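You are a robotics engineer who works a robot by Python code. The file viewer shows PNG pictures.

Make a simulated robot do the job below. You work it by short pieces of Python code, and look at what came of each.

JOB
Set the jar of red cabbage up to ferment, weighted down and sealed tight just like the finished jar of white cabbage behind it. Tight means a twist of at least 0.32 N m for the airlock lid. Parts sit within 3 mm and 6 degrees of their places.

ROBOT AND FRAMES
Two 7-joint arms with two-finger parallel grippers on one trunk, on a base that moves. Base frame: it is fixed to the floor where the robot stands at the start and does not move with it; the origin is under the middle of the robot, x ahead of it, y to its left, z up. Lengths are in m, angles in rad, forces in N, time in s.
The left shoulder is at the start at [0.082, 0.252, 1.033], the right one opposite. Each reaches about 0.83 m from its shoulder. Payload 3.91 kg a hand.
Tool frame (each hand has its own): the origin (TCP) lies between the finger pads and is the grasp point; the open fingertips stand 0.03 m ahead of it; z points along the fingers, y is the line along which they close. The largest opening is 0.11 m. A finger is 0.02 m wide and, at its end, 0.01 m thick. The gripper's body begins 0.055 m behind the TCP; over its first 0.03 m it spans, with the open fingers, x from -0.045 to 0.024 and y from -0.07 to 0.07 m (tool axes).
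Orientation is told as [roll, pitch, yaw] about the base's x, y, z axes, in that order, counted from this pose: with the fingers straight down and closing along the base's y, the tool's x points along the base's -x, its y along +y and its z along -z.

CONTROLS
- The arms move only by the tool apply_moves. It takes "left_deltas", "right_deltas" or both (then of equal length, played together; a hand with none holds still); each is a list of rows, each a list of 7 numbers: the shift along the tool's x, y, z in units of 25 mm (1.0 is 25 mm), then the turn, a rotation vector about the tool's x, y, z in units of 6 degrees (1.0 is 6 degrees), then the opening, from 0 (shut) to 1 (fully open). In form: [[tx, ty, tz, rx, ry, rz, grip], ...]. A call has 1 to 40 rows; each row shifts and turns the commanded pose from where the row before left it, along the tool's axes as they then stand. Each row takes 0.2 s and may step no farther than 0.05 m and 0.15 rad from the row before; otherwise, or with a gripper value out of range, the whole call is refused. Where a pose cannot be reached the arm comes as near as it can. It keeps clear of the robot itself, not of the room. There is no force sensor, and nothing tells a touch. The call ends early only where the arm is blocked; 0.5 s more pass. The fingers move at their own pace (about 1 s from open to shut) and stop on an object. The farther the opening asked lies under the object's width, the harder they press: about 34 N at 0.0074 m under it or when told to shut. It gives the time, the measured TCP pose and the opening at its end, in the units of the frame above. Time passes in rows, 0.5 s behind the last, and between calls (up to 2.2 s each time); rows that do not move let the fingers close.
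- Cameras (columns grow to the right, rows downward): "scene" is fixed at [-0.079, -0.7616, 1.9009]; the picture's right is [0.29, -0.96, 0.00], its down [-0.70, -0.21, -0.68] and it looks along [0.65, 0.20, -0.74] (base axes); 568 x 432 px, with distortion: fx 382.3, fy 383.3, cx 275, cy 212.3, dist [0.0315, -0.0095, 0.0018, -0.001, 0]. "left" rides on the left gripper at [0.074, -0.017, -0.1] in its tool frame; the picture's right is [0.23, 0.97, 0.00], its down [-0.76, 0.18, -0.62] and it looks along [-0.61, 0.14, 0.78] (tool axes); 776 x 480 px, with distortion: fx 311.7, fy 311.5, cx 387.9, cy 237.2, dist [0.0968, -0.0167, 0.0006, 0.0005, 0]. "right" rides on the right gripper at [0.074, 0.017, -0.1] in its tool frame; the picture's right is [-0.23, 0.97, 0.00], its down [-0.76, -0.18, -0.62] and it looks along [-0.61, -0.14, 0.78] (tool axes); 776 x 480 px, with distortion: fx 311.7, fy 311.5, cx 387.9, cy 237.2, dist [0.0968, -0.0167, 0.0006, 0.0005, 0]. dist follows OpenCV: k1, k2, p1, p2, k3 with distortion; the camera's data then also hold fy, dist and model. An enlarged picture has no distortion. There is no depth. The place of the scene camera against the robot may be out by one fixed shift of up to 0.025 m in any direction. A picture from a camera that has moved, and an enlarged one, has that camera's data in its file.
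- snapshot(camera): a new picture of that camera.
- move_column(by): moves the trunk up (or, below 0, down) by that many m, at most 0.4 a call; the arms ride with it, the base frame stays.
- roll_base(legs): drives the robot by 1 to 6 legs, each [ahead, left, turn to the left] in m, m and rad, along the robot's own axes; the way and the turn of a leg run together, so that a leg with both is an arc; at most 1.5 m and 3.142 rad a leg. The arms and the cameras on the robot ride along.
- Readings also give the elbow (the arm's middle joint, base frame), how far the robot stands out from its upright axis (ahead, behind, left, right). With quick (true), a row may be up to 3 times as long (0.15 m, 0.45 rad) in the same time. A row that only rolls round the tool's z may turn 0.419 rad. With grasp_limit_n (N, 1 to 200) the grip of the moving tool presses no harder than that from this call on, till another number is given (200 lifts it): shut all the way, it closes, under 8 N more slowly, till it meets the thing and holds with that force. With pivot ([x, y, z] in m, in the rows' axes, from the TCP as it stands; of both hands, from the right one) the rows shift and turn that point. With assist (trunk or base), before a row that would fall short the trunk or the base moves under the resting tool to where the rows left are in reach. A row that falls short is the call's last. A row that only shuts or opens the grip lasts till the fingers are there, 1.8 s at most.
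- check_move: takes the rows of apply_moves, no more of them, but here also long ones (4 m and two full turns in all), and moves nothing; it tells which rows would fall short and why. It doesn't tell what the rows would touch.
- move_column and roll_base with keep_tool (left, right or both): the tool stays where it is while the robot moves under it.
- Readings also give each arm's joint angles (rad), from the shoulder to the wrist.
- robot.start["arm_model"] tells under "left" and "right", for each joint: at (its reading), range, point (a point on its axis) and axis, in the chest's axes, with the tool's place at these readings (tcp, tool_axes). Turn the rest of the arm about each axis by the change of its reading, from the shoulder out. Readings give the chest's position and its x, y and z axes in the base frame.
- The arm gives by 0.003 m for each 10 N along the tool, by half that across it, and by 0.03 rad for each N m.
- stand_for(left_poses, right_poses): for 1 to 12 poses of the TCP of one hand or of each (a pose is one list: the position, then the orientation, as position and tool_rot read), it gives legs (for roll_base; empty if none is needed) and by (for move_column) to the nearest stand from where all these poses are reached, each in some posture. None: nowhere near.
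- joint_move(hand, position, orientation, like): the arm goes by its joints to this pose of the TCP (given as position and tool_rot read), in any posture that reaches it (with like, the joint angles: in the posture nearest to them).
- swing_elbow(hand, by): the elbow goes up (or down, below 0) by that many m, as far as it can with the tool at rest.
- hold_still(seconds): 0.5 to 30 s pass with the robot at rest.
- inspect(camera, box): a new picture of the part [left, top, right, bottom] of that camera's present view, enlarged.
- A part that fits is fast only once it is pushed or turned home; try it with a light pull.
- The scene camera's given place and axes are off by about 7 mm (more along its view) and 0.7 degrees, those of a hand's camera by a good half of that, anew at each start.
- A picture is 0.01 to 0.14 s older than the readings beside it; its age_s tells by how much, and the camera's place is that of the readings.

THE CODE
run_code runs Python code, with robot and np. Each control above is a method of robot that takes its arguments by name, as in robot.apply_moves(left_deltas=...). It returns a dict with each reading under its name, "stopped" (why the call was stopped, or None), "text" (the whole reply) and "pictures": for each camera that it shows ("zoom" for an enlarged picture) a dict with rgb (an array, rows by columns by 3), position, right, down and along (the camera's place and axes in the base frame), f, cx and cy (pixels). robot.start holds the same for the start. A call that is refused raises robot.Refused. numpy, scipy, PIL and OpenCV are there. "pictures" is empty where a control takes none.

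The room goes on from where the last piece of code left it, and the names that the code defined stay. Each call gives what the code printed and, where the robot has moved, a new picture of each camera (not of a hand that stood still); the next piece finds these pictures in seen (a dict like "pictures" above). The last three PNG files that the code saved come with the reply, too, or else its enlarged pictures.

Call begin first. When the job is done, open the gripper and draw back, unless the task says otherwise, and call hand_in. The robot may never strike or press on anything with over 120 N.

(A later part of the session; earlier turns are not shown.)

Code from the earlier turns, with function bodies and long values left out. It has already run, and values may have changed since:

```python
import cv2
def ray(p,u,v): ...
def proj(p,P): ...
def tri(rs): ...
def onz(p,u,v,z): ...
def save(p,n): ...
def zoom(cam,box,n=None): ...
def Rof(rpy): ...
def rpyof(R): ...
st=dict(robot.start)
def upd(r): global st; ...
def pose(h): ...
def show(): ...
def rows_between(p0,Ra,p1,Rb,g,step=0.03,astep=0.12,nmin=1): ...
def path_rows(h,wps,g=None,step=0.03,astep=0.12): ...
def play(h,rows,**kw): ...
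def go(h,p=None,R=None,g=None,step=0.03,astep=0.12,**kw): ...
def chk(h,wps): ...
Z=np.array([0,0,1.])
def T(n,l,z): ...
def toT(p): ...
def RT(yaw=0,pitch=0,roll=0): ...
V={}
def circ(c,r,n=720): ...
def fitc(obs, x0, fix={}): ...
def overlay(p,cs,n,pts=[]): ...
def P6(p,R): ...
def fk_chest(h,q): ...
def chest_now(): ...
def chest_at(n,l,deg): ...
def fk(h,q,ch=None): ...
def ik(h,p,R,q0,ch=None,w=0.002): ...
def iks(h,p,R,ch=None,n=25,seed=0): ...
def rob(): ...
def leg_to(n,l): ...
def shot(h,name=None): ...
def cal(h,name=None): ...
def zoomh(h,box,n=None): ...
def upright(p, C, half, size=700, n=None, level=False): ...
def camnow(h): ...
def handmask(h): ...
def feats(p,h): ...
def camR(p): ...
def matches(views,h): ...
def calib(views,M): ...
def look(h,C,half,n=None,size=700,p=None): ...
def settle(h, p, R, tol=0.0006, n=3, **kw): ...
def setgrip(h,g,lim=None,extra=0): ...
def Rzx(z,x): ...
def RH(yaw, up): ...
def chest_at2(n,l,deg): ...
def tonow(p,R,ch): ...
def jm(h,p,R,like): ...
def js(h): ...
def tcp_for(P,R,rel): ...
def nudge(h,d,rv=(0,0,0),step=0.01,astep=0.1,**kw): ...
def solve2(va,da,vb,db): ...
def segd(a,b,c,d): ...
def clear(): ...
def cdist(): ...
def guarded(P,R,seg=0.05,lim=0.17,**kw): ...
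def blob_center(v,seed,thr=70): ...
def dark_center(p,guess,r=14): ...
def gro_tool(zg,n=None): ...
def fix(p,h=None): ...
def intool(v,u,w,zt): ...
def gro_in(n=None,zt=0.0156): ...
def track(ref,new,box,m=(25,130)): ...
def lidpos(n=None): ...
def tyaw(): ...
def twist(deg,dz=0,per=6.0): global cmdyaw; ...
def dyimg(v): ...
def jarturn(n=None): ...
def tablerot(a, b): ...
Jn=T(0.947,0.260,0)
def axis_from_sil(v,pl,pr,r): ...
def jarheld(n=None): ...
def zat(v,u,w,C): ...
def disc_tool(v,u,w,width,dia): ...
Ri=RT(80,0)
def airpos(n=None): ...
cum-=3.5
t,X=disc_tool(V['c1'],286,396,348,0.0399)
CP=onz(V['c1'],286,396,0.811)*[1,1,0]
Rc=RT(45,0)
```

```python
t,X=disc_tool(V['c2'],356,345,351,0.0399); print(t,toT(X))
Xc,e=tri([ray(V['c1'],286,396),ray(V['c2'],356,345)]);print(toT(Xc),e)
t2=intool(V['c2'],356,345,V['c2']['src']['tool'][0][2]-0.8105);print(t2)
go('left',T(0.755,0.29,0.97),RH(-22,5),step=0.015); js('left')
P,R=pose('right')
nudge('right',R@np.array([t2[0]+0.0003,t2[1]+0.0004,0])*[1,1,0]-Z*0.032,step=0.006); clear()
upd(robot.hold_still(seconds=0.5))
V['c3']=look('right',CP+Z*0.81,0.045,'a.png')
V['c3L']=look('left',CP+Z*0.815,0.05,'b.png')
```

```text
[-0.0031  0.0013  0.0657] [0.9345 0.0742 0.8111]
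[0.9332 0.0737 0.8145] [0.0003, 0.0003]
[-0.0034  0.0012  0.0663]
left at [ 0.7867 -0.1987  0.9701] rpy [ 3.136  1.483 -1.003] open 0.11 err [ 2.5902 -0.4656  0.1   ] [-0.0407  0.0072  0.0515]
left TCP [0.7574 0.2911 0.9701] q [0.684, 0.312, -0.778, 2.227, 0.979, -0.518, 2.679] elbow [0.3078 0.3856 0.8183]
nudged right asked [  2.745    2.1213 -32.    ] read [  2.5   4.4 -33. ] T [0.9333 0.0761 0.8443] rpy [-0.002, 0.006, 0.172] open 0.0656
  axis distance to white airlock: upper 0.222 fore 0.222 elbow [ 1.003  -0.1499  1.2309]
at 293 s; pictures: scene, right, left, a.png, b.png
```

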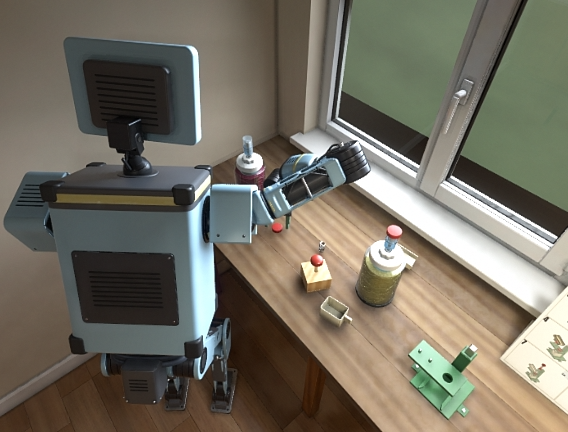

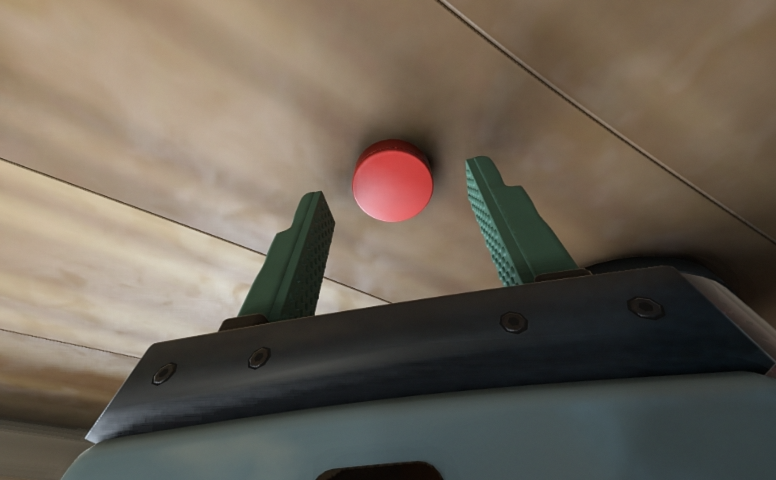

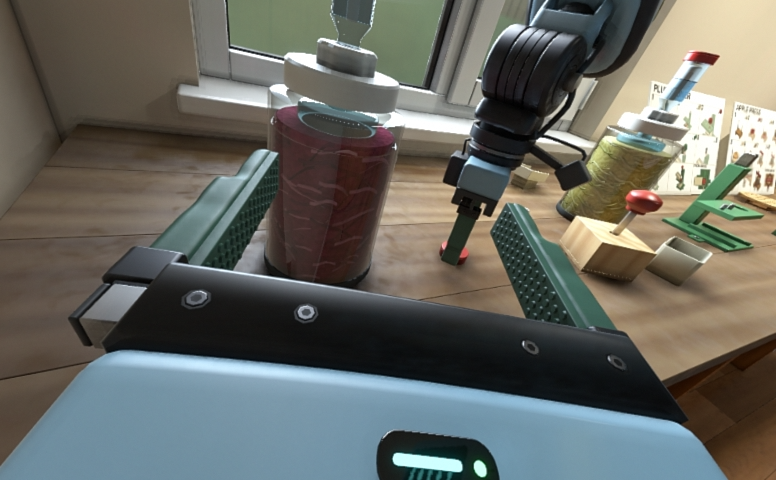

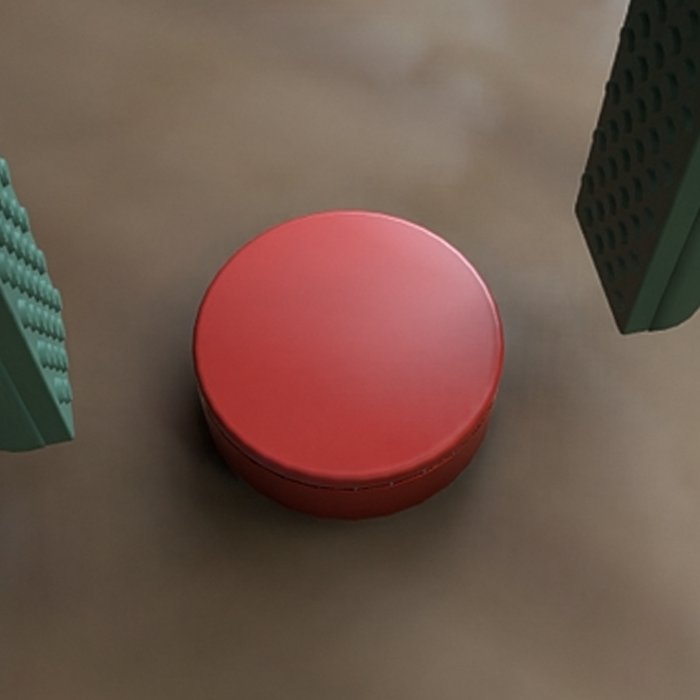

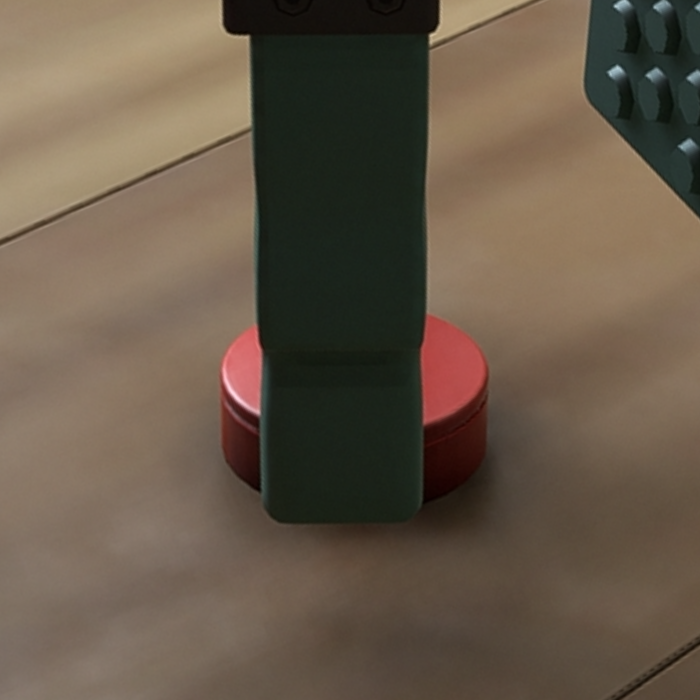

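```python
t,X=disc_tool(V['c3'],349,345,312,0.0399); print(t,toT(X))
P,R=pose('right')
nudge('right',R@np.array([t[0]+0.0003,t[1]+0.0004,0])*[1,1,0]-Z*(t[2]-0.0215),step=0.003); clear()
upd(robot.hold_still(seconds=0.5))
V['c4']=look('right',CP+Z*0.81,0.045,'a.png')
V['c4L']=look('left',CP+Z*0.815,0.05,'b.png')
```

```text
[-0.     -0.0016  0.0334] [0.9341 0.0749 0.811 ]
nudged right asked [ -0.0507  -1.2755 -11.8916] read [  1.4  -0.3 -13.1] T [0.9346 0.0765 0.8313] rpy [-0.002, 0.006, 0.172] open 0.0656
  axis distance to white airlock: upper 0.223 fore 0.223 elbow [ 1.0063 -0.1446  1.2252]
at 295 s; pictures: scene, right, a.png, b.png
```

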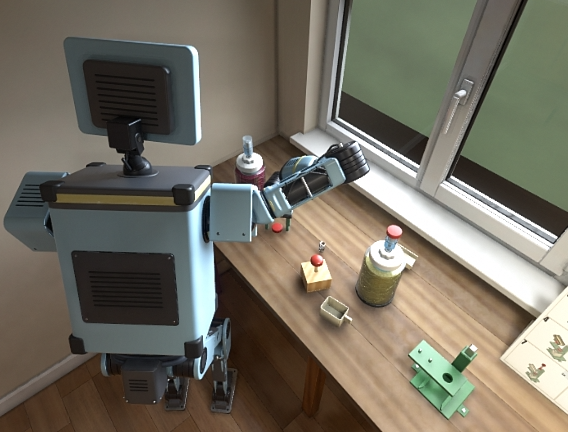

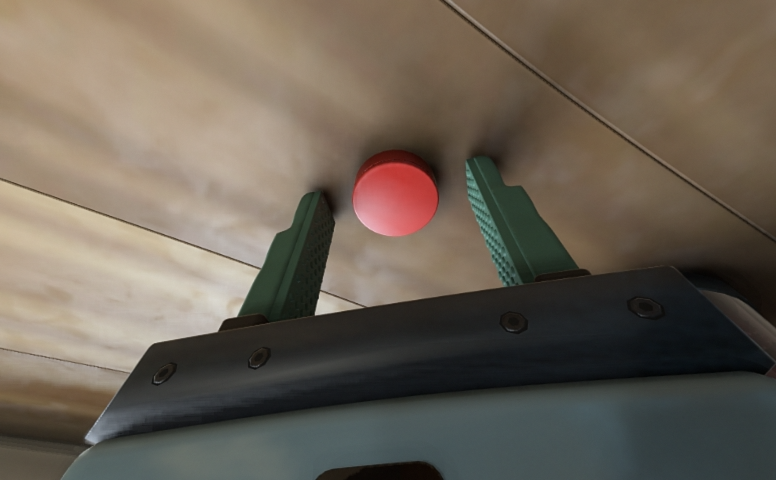

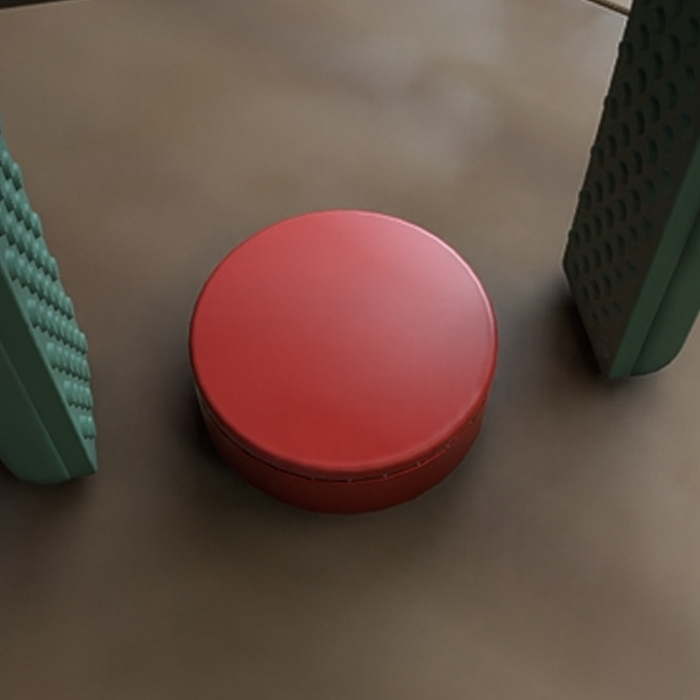

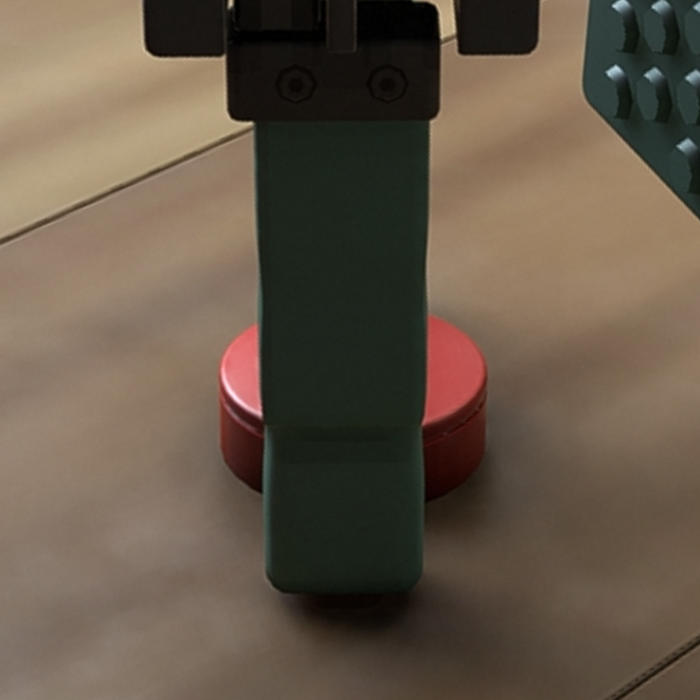

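```python
t,X=disc_tool(V['c4'],344,342,309,0.0399); print(t,toT(X))
setgrip('right',0.0,22,1)
nudge('right',Z*0.04,step=0.006); clear()
P,R=pose('right')
V['c5']=look('right',P-Z*0.022,0.045,'a.png')
V['c5L']=look('left',P-Z*0.022,0.05,'b.png')
```

```text
[-0.0004 -0.0006  0.0217] [0.9346 0.076  0.81  ]
right opening 0.0382 [ 0.8076 -0.4765  0.8314]
nudged right asked [ 0.  0. 40.] read [-1.7  0.3 39.4] T [0.933  0.0754 0.8708] rpy [0.0, 0.006, 0.172] open 0.0382
  axis distance to white airlock: upper 0.216 fore 0.216 elbow [ 0.994  -0.166   1.2419]
at 298 s; pictures: scene, right, a.png, b.png
```

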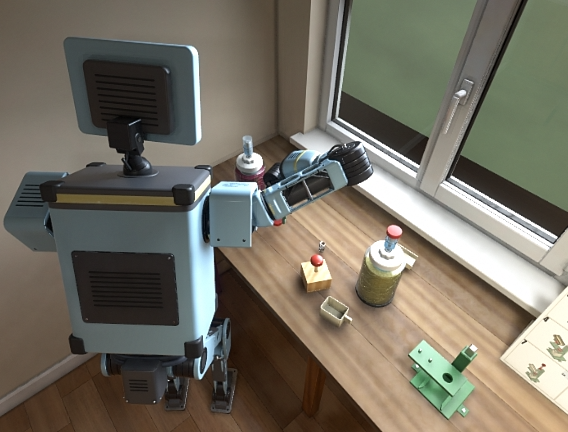

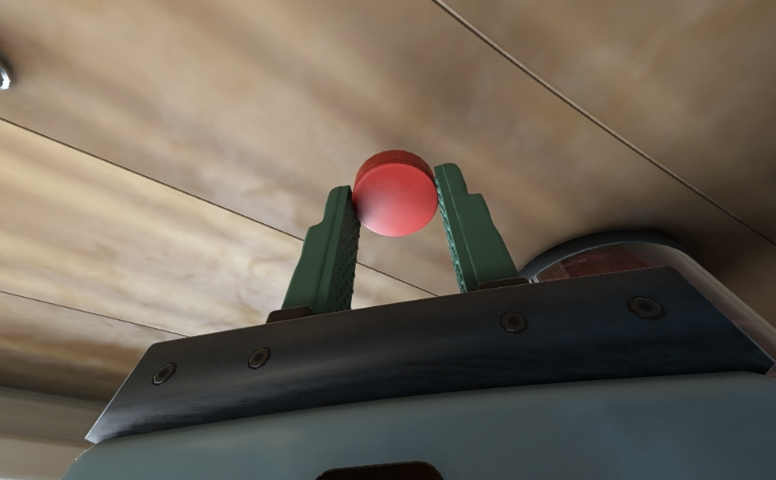

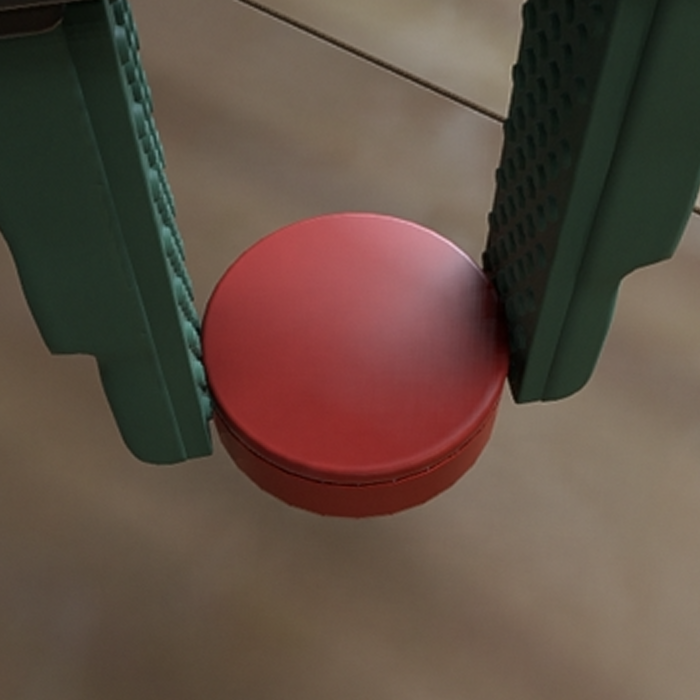

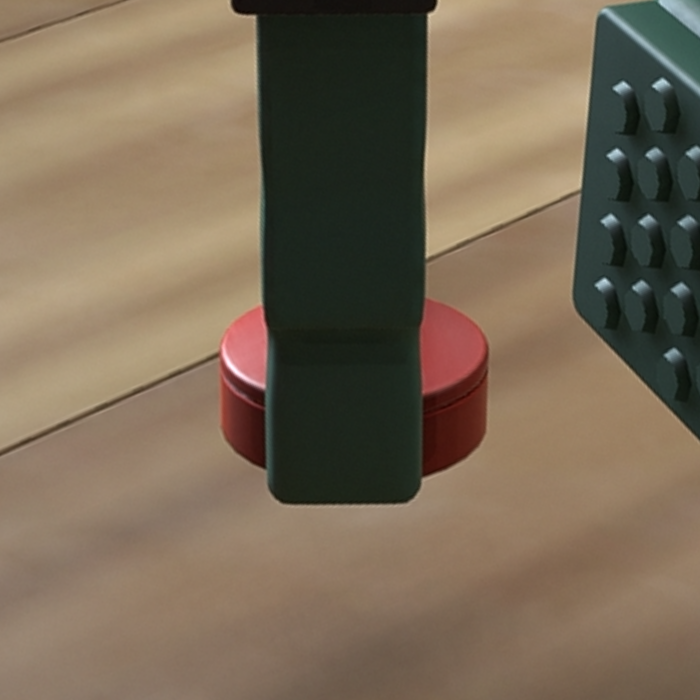

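```python
go('left',T(0.76,0.295,1.01),RH(-15,20),step=0.015); js('left')
guarded(T(0.96,0.10,1.0),RT(48,0),lim=0.18)
guarded(T(0.96,0.12,1.17),RT(55,0),lim=0.18)
Jn=T(0.9492,0.2618,0); crel=np.array([-0.0004,-0.0005,0.034])
go('right',tcp_for(Jn+Z*1.136,Ri,crel),Ri,step=0.02); js('right')
upd(robot.hold_still(seconds=0.5))
nudge('right',tcp_for(Jn+Z*1.108,Ri,crel)-pose('right')[0],step=0.008); js('right'); js('left')
upd(robot.hold_still(seconds=0.5))
V['k1L']=look('left',Jn+Z*1.095,0.04,'a.png')
V['k1R']=look('right',Jn+Z*1.095,0.045,'b.png')
```

```text
left at [ 0.7894 -0.1961  1.0125] rpy [ 3.127  1.221 -0.887] open 0.11 err [-1.6777  0.9308  2.5   ] [-0.2143  0.1943  0.1642]
left TCP [0.7581 0.2948 1.0125] q [0.625, 0.251, -0.794, 2.222, 0.993, -0.246, 2.555] elbow [0.3094 0.3562 0.8085]
right TCP [0.9626 0.0996 1.0022] q [0.23, 2.077, 0.248, 2.3, -1.21, 1.23, -2.313] elbow [ 0.9635 -0.1964  1.2832]
  axis distance to white airlock: upper 0.231 fore 0.231 elbow [ 0.9604 -0.1947  1.2844]
right TCP [0.9571 0.1199 1.1701] q [0.36, 2.236, 0.511, 2.019, -0.831, 1.553, -2.573] elbow [ 0.9216 -0.1829  1.3453]
  axis distance to white airlock: upper 0.293 fore 0.294 elbow [ 0.9222 -0.1851  1.3444]
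right at [ 0.9275 -0.3344  1.1709] rpy [-0.003  0.005  0.78 ] open 0.0382 err [ 1.5922 -1.2519  0.9   ] [-0.3238  0.0825 -0.1089]
right TCP [0.9507 0.2614 1.1709] q [-0.243, 2.436, 1.091, 1.686, -0.949, 1.637, -2.824] elbow [ 0.9695 -0.0452  1.321 ]
nudged right asked [ -1.9922   1.0519 -28.7   ] read [ -2.8   2.5 -30.5] T [0.9471 0.2622 1.1402] rpy [-0.005, 0.007, 0.779] open 0.0382
right TCP [0.9471 0.2622 1.1402] q [-0.269, 2.417, 1.065, 1.752, -0.981, 1.571, -2.796] elbow [ 0.9768 -0.0446  1.3165]
left TCP [0.758  0.2951 1.0124] q [0.634, 0.257, -0.799, 2.225, 0.967, -0.243, 2.587] elbow [0.3094 0.3594 0.8105]
at 309 s; pictures: scene, right, left, a.png, b.png
```

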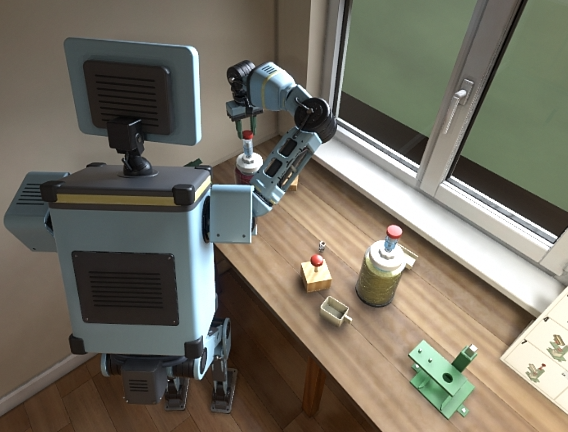

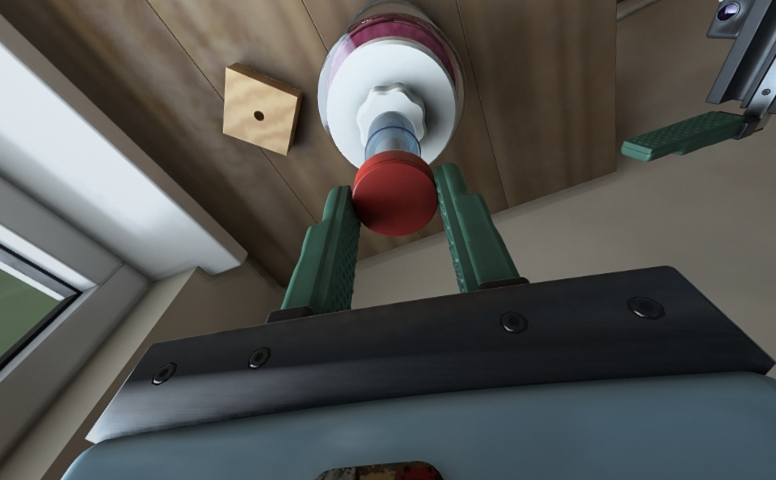

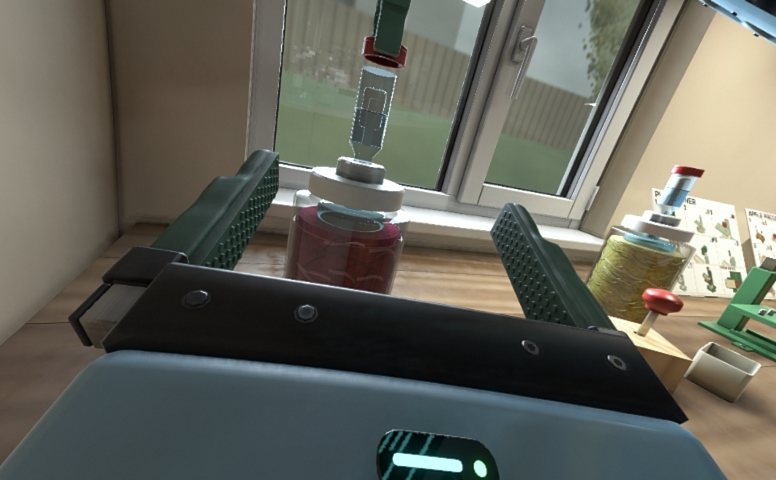

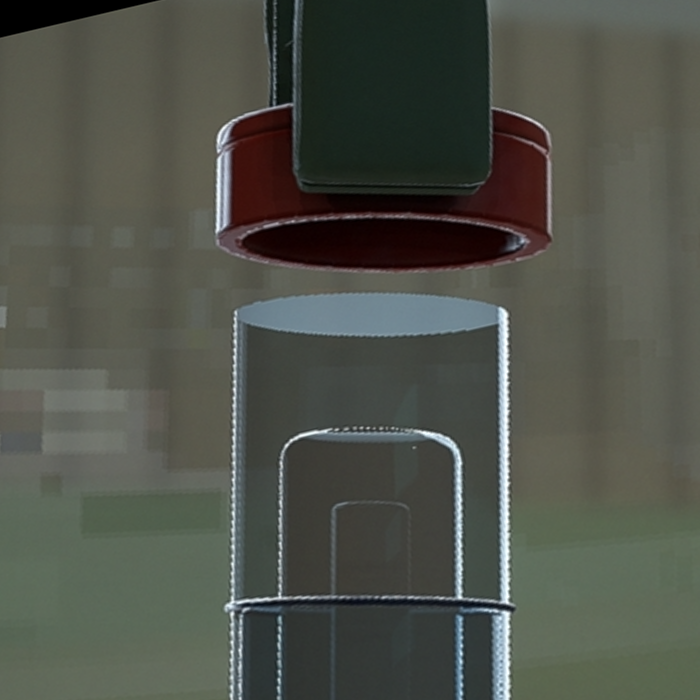

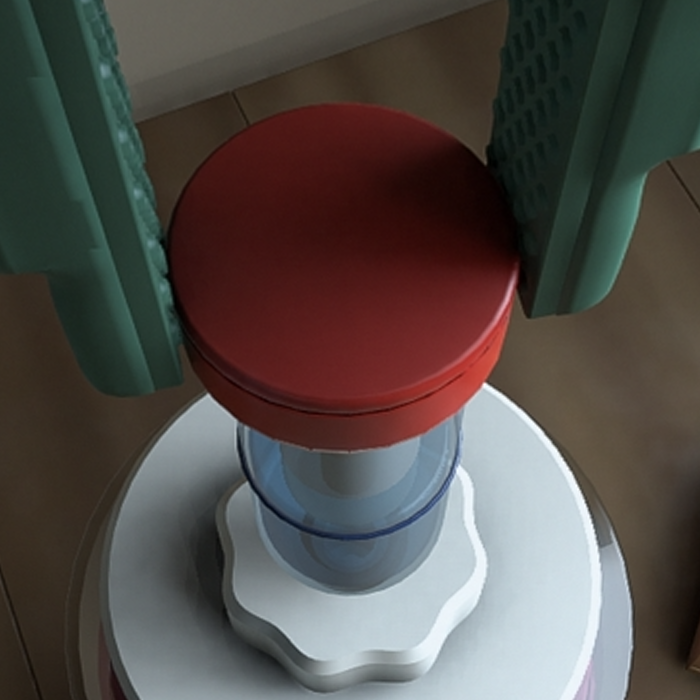

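```python
d=solve2(V['k1L'],-0.0015,V['k1R'],0.00035);print(toT(d))
nudge('right',d-Z*0.006,step=0.002)
upd(robot.hold_still(seconds=0.5))
V['k2L']=look('left',Jn+Z*1.095,0.04,'a.png')
V['k2R']=look('right',Jn+Z*1.095,0.045,'b.png')
```

```text
[0.0009 0.0013 0.    ]
nudged right asked [ 1.4951  0.5457 -6.    ] read [ 2.3 -0.9 -6.1] T [0.9495 0.2629 1.134 ] rpy [-0.005, 0.007, 0.779] open 0.0382
at 311 s; pictures: scene, right, a.png, b.png
```

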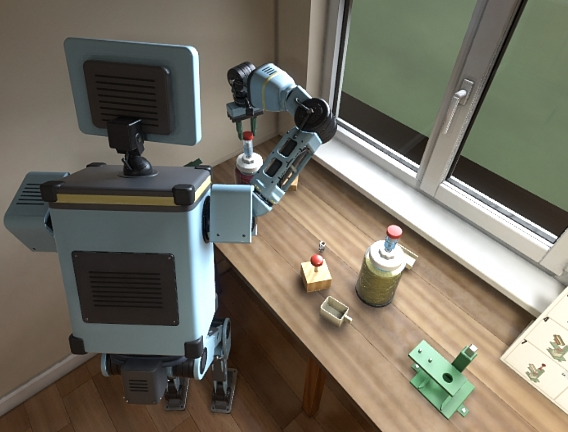

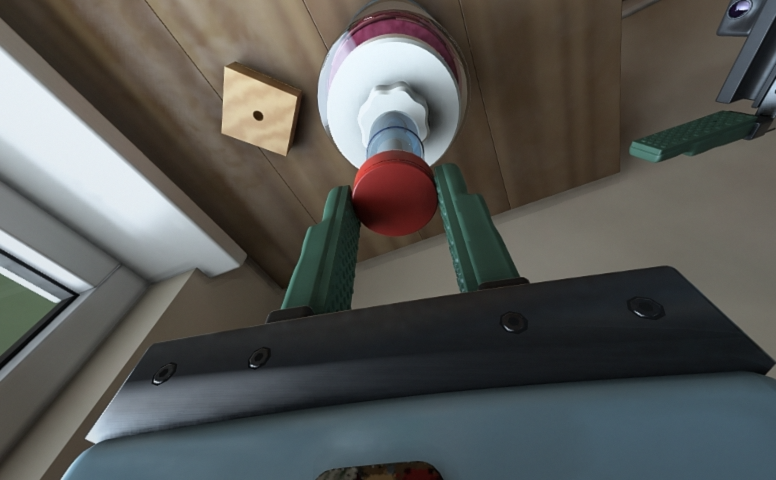

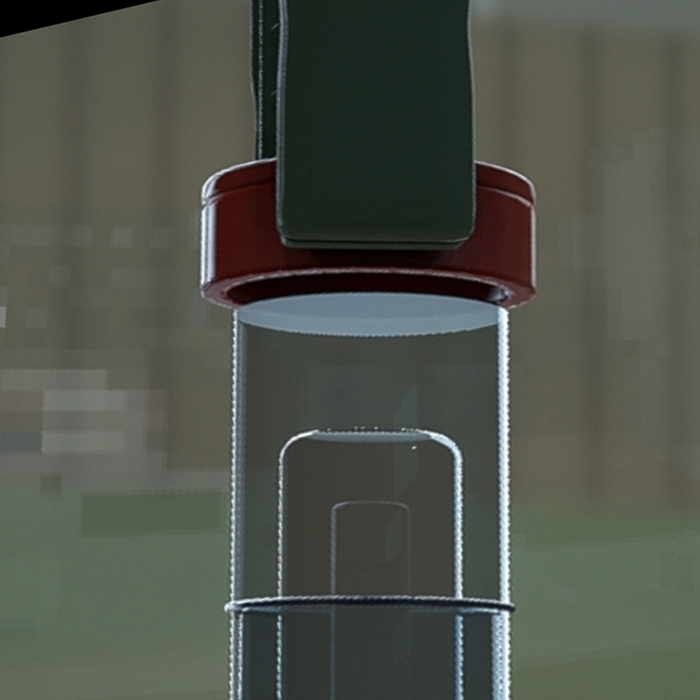

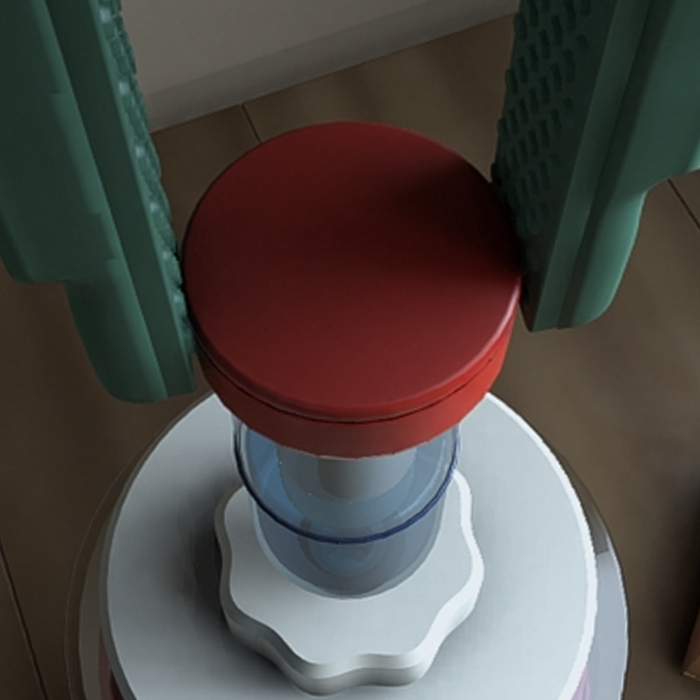

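```python
d=solve2(V['k2L'],0.00025,V['k2R'],-0.0007);print(toT(d))
refC=V['k2L']
def cappos(n=None):
    v=look('left',Jn+Z*1.095,0.04,n)
    def redbox(v):
        a=v['rgb'].astype(float); m=((a[...,0]>a[...,1]*1.5+8)&(a[...,0]>35)).astype(np.uint8); m=cv2.morphologyEx(m,cv2.MORPH_OPEN,np.ones((5,5)))
        ys,xs=np.nonzero(m); return np.array([xs.mean(),ys.mean()])
    a,m1=track(refC,v,(190,150,275,260),(25,140));a2,m3=track(refC,v,(475,150,550,260),(25,140)); b,m2=track(refC,v,(215,585,530,640),(25,25))
    k=0.08/700*1000
    print('  cap moved mm',((a-b)*k).round(2),((a2-b)*k).round(2),'tube px',b.round(1),round(m1,2),round(m3,2),round(m2,2)); return ((a+a2)/2-b)*k,v
nudge('right',d-Z*0.001,step=0.001); cum=1
m,v=cappos()
for dz in [0.003,0.003,0.003]:
    nudge('right',-Z*dz,step=0.001); cum+=dz*1000
    m,v=cappos('a.png'); print('cmd',cum)
    if cum-m[1]>1.8: break
V['k3R']=look('right',Jn+Z*1.095,0.045,'b.png')
```

```text
[-0.0008 -0.      0.    ]
nudged right asked [-0.6584  0.404  -1.    ] read [ 0.7  0.6 -0.6] T [0.9497 0.2638 1.1335] rpy [-0.005, 0.007, 0.779] open 0.0382
  cap moved mm [-0.25  0.35] [-0.18  0.34] tube px [-0.5  0.1] 1.0 1.0 0.99
nudged right asked [-0. -0. -3.] read [-0.8 -0.8 -2.6] T [0.9495 0.2627 1.1309] rpy [-0.005, 0.007, 0.779] open 0.0382
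  cap moved mm [0.42 2.27] [0.62 2.27] tube px [-0.2  0.2] 0.99 1.0 0.99
cmd 4.0
nudged right asked [-0. -0. -3.] read [-1.   0.2 -3. ] T [0.9486 0.2622 1.1279] rpy [-0.007, 0.005, 0.779] open 0.0382
  cap moved mm [0.72 5.57] [1.06 5.61] tube px [-2.5 -1.3] 0.99 0.99 0.98
cmd 7.0
nudged right asked [-0. -0. -3.] read [-1.2 -0.5 -3.1] T [0.9479 0.2611 1.1248] rpy [-0.005, 0.007, 0.779] open 0.0382
  cap moved mm [0.7  9.11] [1.05 9.08] tube px [-2.  -0.4] 0.99 0.99 0.98
cmd 10.0
at 314 s; pictures: scene, right, a.png, b.png
```

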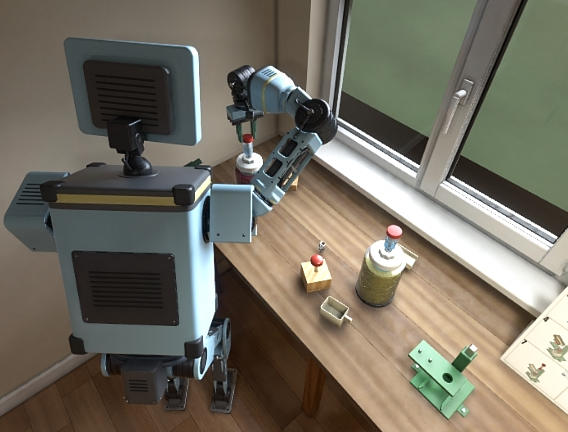

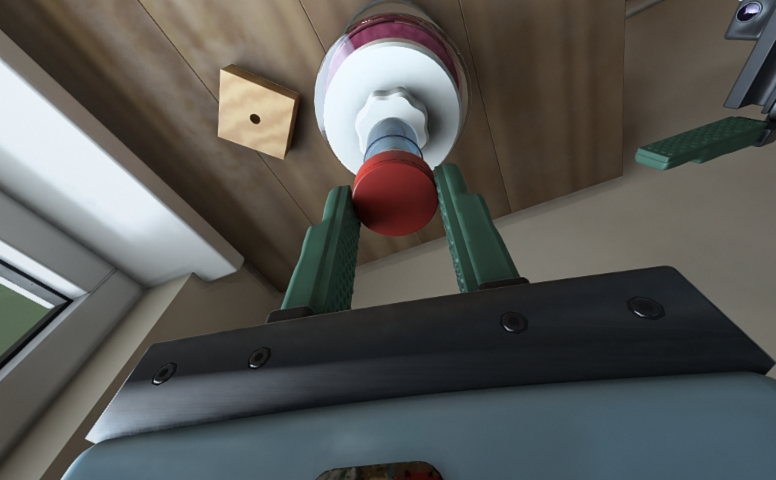

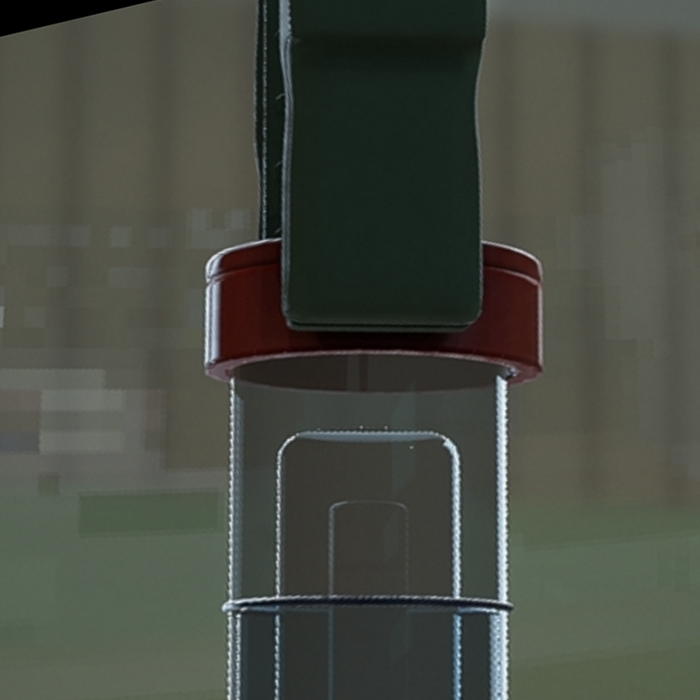

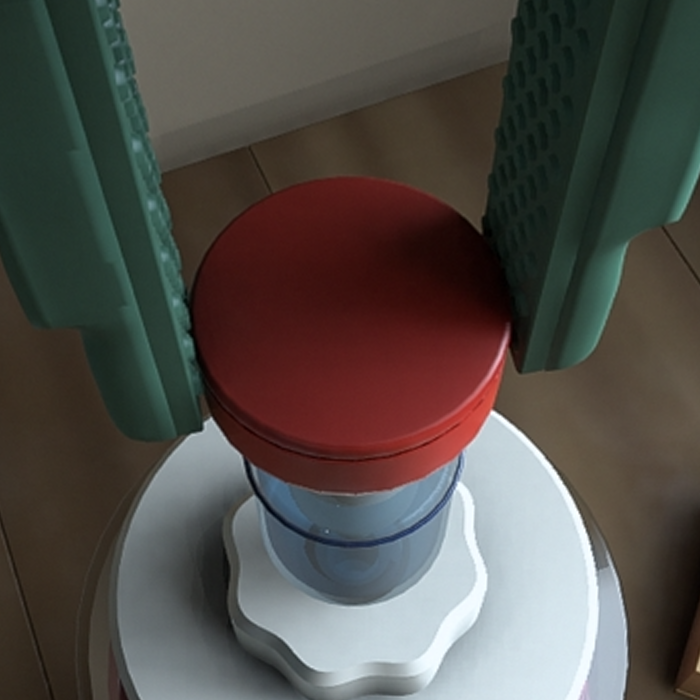

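```python
d=solve2(V['k2L'],-0.0004,V['k2R'],0.0003)
for i,dz in enumerate([0.0025,0.0025,0.002]):
    nudge('right',-Z*dz+(d if i==0 else 0),step=0.001); cum+=dz*1000
    m,v=cappos('a.png'); print('cmd',cum)
V['k4R']=look('right',Jn+Z*1.095,0.045,'b.png')
```

```text
nudged right asked [ 0.5279 -0.0108 -2.5   ] read [ 1.1  1.2 -3.2] T [0.9481 0.2628 1.1216] rpy [-0.005, 0.007, 0.779] open 0.0382
  cap moved mm [ 0.65 11.63] [ 1.06 11.6 ] tube px [-2.  -0.6] 0.99 0.98 0.98
cmd 12.5
nudged right asked [ 0.   0.  -2.5] read [ 0.3  0.3 -0.5] T [0.9482 0.2632 1.1211] rpy [-0.005, 0.007, 0.779] open 0.0382
  cap moved mm [ 0.19 12.57] [ 0.65 12.54] tube px [-2.8  0. ] 0.99 0.98 0.99
cmd 15.0
nudged right asked [ 0.  0. -2.] read [-0.5  0.5  0.2] T [0.9475 0.2633 1.1213] rpy [-0.007, 0.005, 0.779] open 0.0382
  cap moved mm [ 0.23 12.6 ] [ 0.72 12.59] tube px [-1.9 -0.6] 0.98 0.98 0.98
cmd 17.0
at 316 s; pictures: scene, right, a.png, b.png
```

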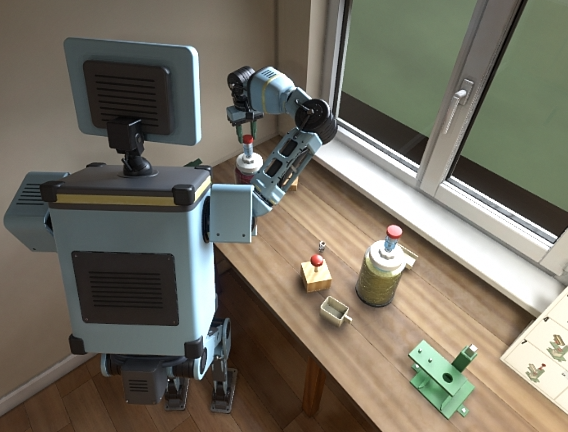

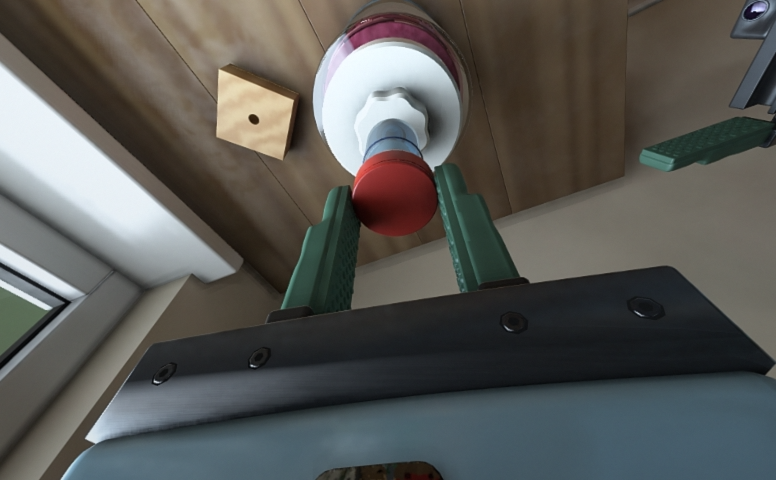

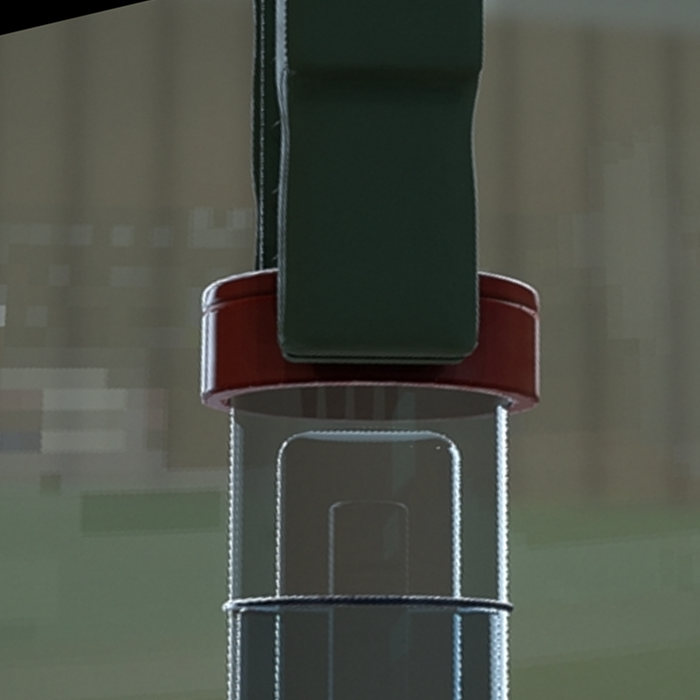

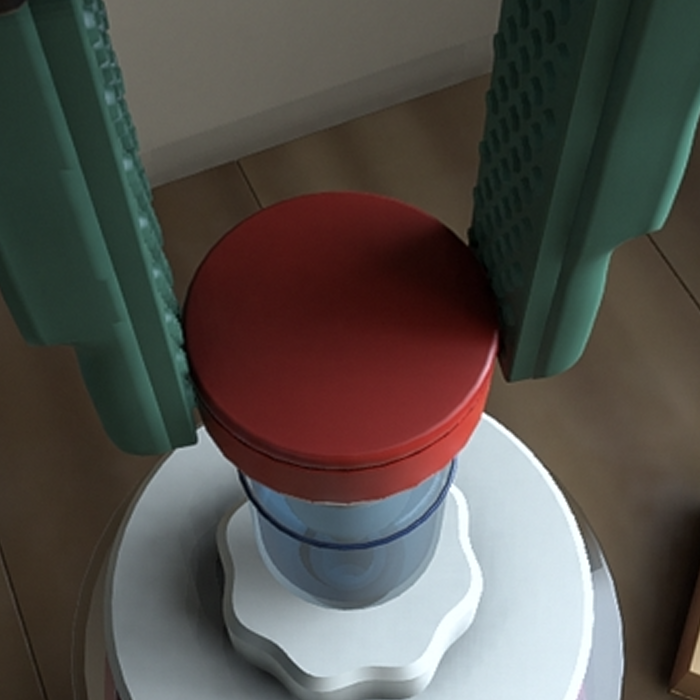

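```python
for dz in [0.002,-0.0055,-0.0015,-0.0012]:
    nudge('right',-Z*dz,step=0.001); cum+=dz*1000
    m,v=cappos('a.png'); print('cmd',cum)
```

```text
nudged right asked [-0. -0. -2.] read [-0.1  0.   0. ] T [0.9474 0.2632 1.1213] rpy [-0.005, 0.005, 0.779] open 0.0382
  cap moved mm [ 0.2  12.61] [ 0.66 12.59] tube px [-1.9  0.2] 0.98 0.98 0.99
cmd 19.0
nudged right asked [0.  0.  5.5] read [-0.6 -1.2  0.9] T [0.9476 0.2619 1.1222] rpy [0.0, 0.006, 0.778] open 0.0382
  cap moved mm [ 0.13 12.38] [ 0.55 12.26] tube px [-1.  -1.1] 0.99 0.98 0.98
cmd 13.5
nudged right asked [0.  0.  1.5] read [ 0.2 -0.3  0.2] T [0.9479 0.2618 1.1224] rpy [0.002, 0.004, 0.778] open 0.0382
  cap moved mm [ 0.08 12.13] [ 0.47 12.  ] tube px [-2.1 -1.2] 0.99 0.98 0.99
cmd 12.0
nudged right asked [0.  0.  1.2] read [-0.2 -0.1  0. ] T [0.9478 0.2616 1.1224] rpy [0.001, 0.0, 0.777] open 0.0382
  cap moved mm [ 0.14 12.09] [ 0.53 12.03] tube px [-3.4 -0.8] 0.99 0.98 0.98
cmd 10.8
at 319 s; pictures: scene, a.png
```

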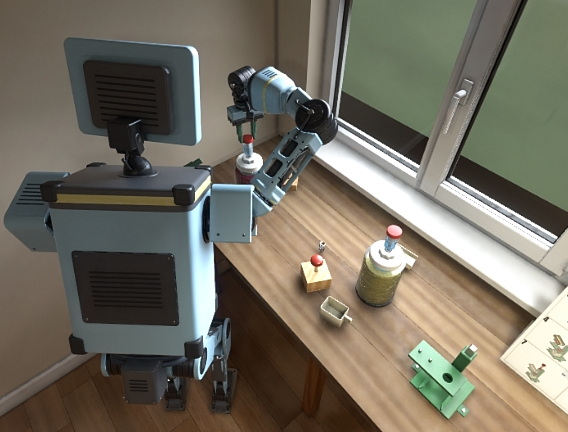

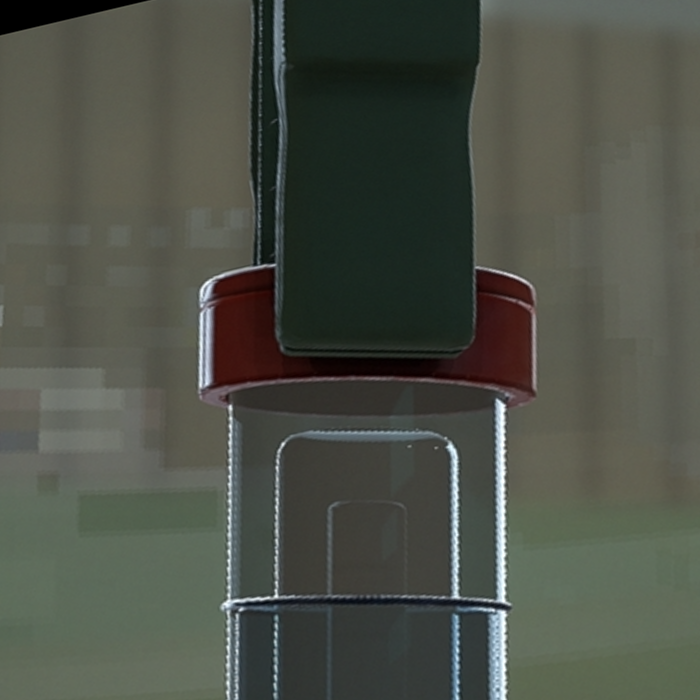

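```python
for dz in [-0.001,-0.0008]:
    nudge('right',-Z*dz,step=0.001); cum+=dz*1000
    m,v=cappos('a.png'); print('cmd',cum)
    if m[1]<11.3: break
```

```text
nudged right asked [0. 0. 1.] read [1.3 0.  1.8] T [0.9489 0.2623 1.1242] rpy [0.0, -0.003, 0.779] open 0.0382
  cap moved mm [-0.1  10.74] [ 0.24 10.77] tube px [-0.3 -3.1] 0.99 0.99 0.99
cmd 9.8
at 320 s; pictures: scene, a.png
```

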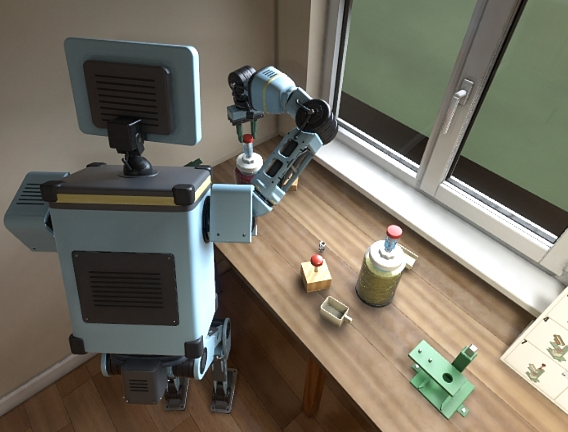

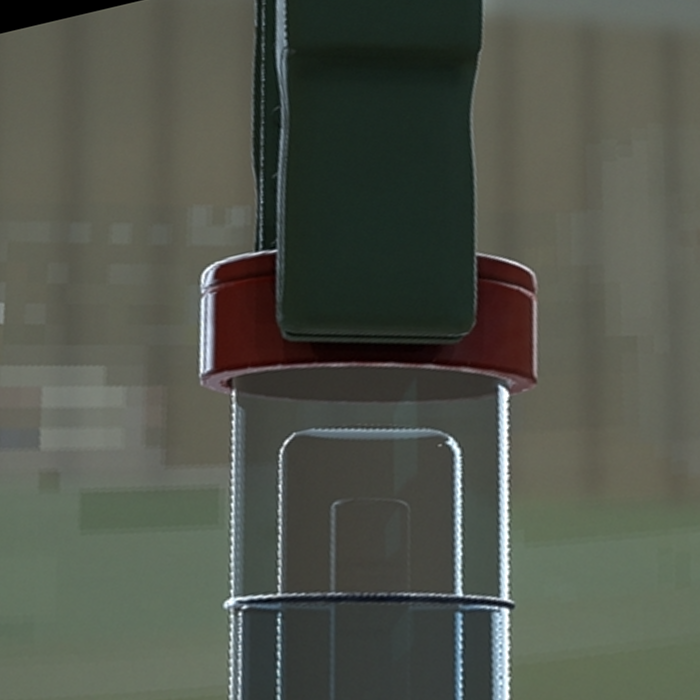

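```python
setgrip('right',0.0,200,0)
for dz in [0.003,0.004,0.003,0.002]:
    nudge('right',-Z*dz,step=0.001); cum+=dz*1000
    m,v=cappos('a.png'); print('cmd',cum)
upd(robot.hold_still(seconds=0.7))
nudge('right',Z*0.0065,step=0.001); cum-=6.5; m,v=cappos(); print('cmd',cum)
setgrip('right',0.45,None,1)
nudge('right',Z*0.002,step=0.001); cum-=2
m,v=cappos('b.png'); print('cmd',cum)
```

```text
right opening 0.038 [ 0.9264 -0.3325  1.1245]
nudged right asked [-0. -0. -3.] read [ 1.2  0.7 -2.9] T [0.9492 0.2636 1.1216] rpy [-0.002, -0.005, 0.779] open 0.038
  cap moved mm [ 0.02 12.11] [ 0.43 12.2 ] tube px [-1.6 -1.2] 0.98 0.97 0.99
cmd 12.8
nudged right asked [-0. -0. -4.] read [-0.4  0.3 -0.4] T [0.9487 0.2636 1.1212] rpy [-0.002, -0.007, 0.777] open 0.038
  cap moved mm [ 0.09 12.66] [ 0.52 12.75] tube px [-1.7 -0.2] 0.98 0.98 0.99
cmd 16.8
nudged right asked [-0. -0. -3.] read [-1.5 -0.5 -0.9] T [0.9478 0.2623 1.1203] rpy [-0.002, -0.008, 0.776] open 0.038
  cap moved mm [ 0.14 12.63] [ 0.66 12.78] tube px [6.4 6.8] 0.98 0.98 0.98
cmd 19.8
nudged right asked [-0. -0. -2.] read [-0.2  0.1 -0.1] T [0.9476 0.2623 1.1202] rpy [-0.002, -0.008, 0.776] open 0.038
  cap moved mm [ 0.13 12.65] [ 0.71 12.77] tube px [7.  5.2] 0.98 0.98 0.98
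cmd 21.8
nudged right asked [0.  0.  6.5] read [ 0.4 -0.5  0.3] T [0.9481 0.2622 1.1205] rpy [-0.001, -0.005, 0.78] open 0.038
  cap moved mm [ 0.16 12.61] [ 0.69 12.67] tube px [7.9 5.7] 0.98 0.97 0.98
cmd 15.3
right opening 0.05 [ 0.9266 -0.3329  1.1182]
nudged right asked [0. 0. 2.] read [0.1 0.9 2.1] T [0.9486 0.2629 1.1203] rpy [-0.003, -0.005, 0.78] open 0.05
  cap moved mm [ 0.3  12.28] [ 0.79 12.22] tube px [2.7 8. ] 0.99 0.95 0.99
cmd 13.3
at 328 s; pictures: scene, right, a.png, b.png
```

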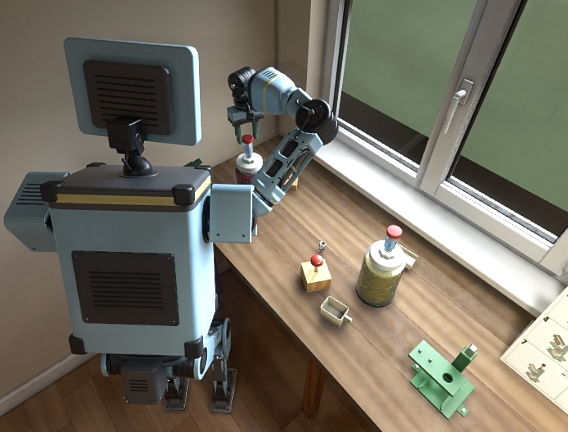

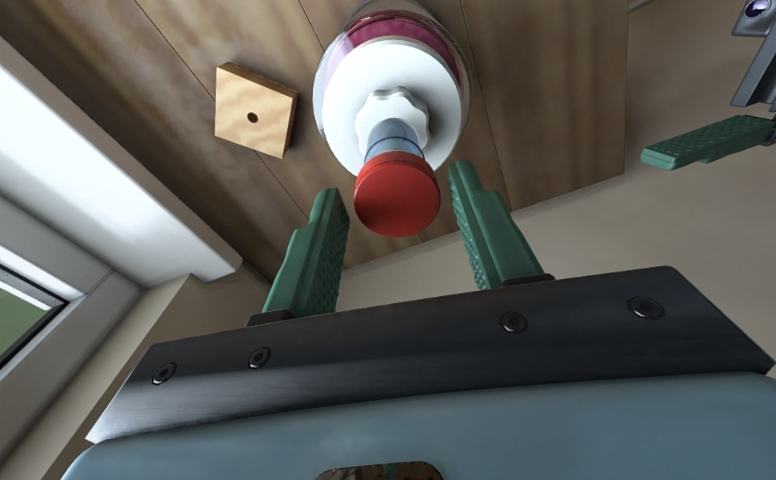

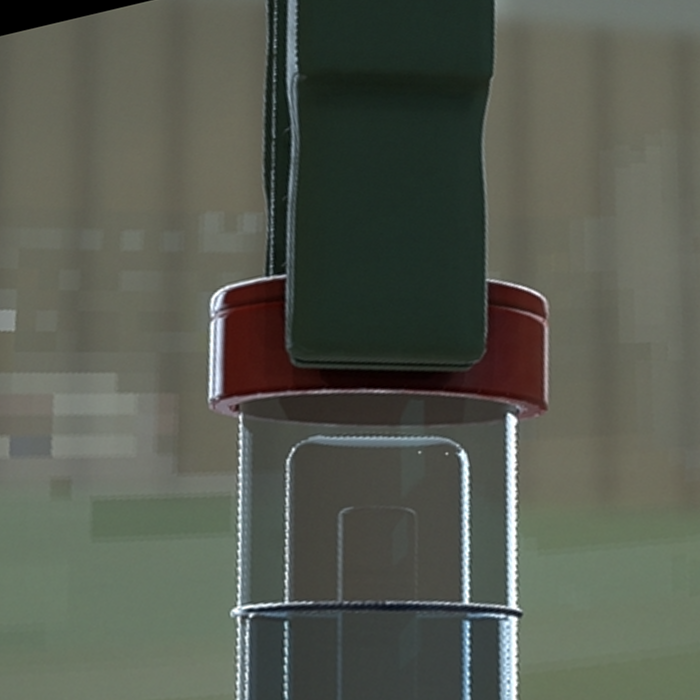

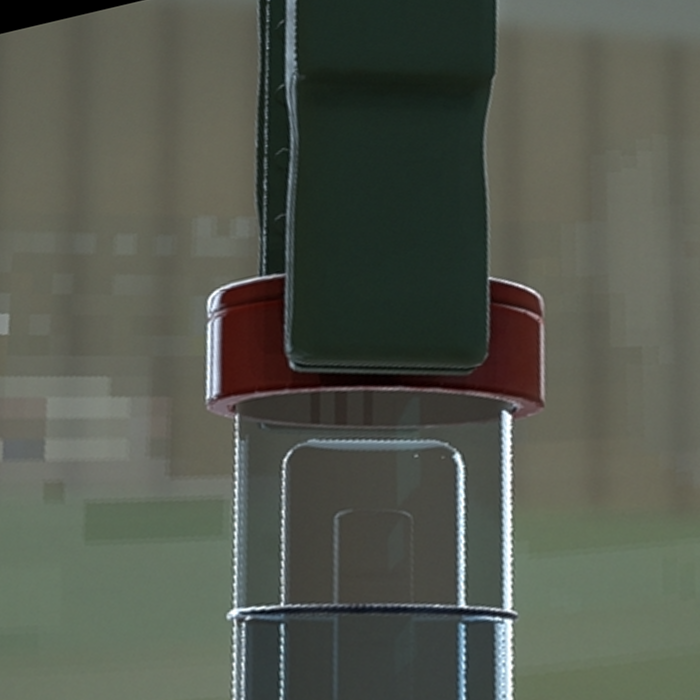

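```python
setgrip('right',0.0,1,0)
for i in range(4):
    if st['right_opening']>0.0398: upd(robot.hold_still(seconds=1.0)); print(st['right_opening'])
m,v=cappos('a.png')
nudge('right',Z*0.004,step=0.001); cum-=4
m,v=cappos('b.png'); print('cmd',cum)
```

```text
right opening 0.0383 [ 0.9262 -0.3315  1.1206]
  cap moved mm [ 0.31 12.26] [ 0.73 12.18] tube px [3.1 8. ] 0.99 0.98 0.99
nudged right asked [0. 0. 4.] read [ 0.5 -0.4  3.7] T [0.9486 0.263  1.1243] rpy [-0.009, -0.002, 0.778] open 0.0387
  cap moved mm [0.2  9.36] [0.54 9.21] tube px [3.  7.7] 0.99 0.98 0.99
cmd 9.3
at 330 s; pictures: scene, right, a.png, b.png
```

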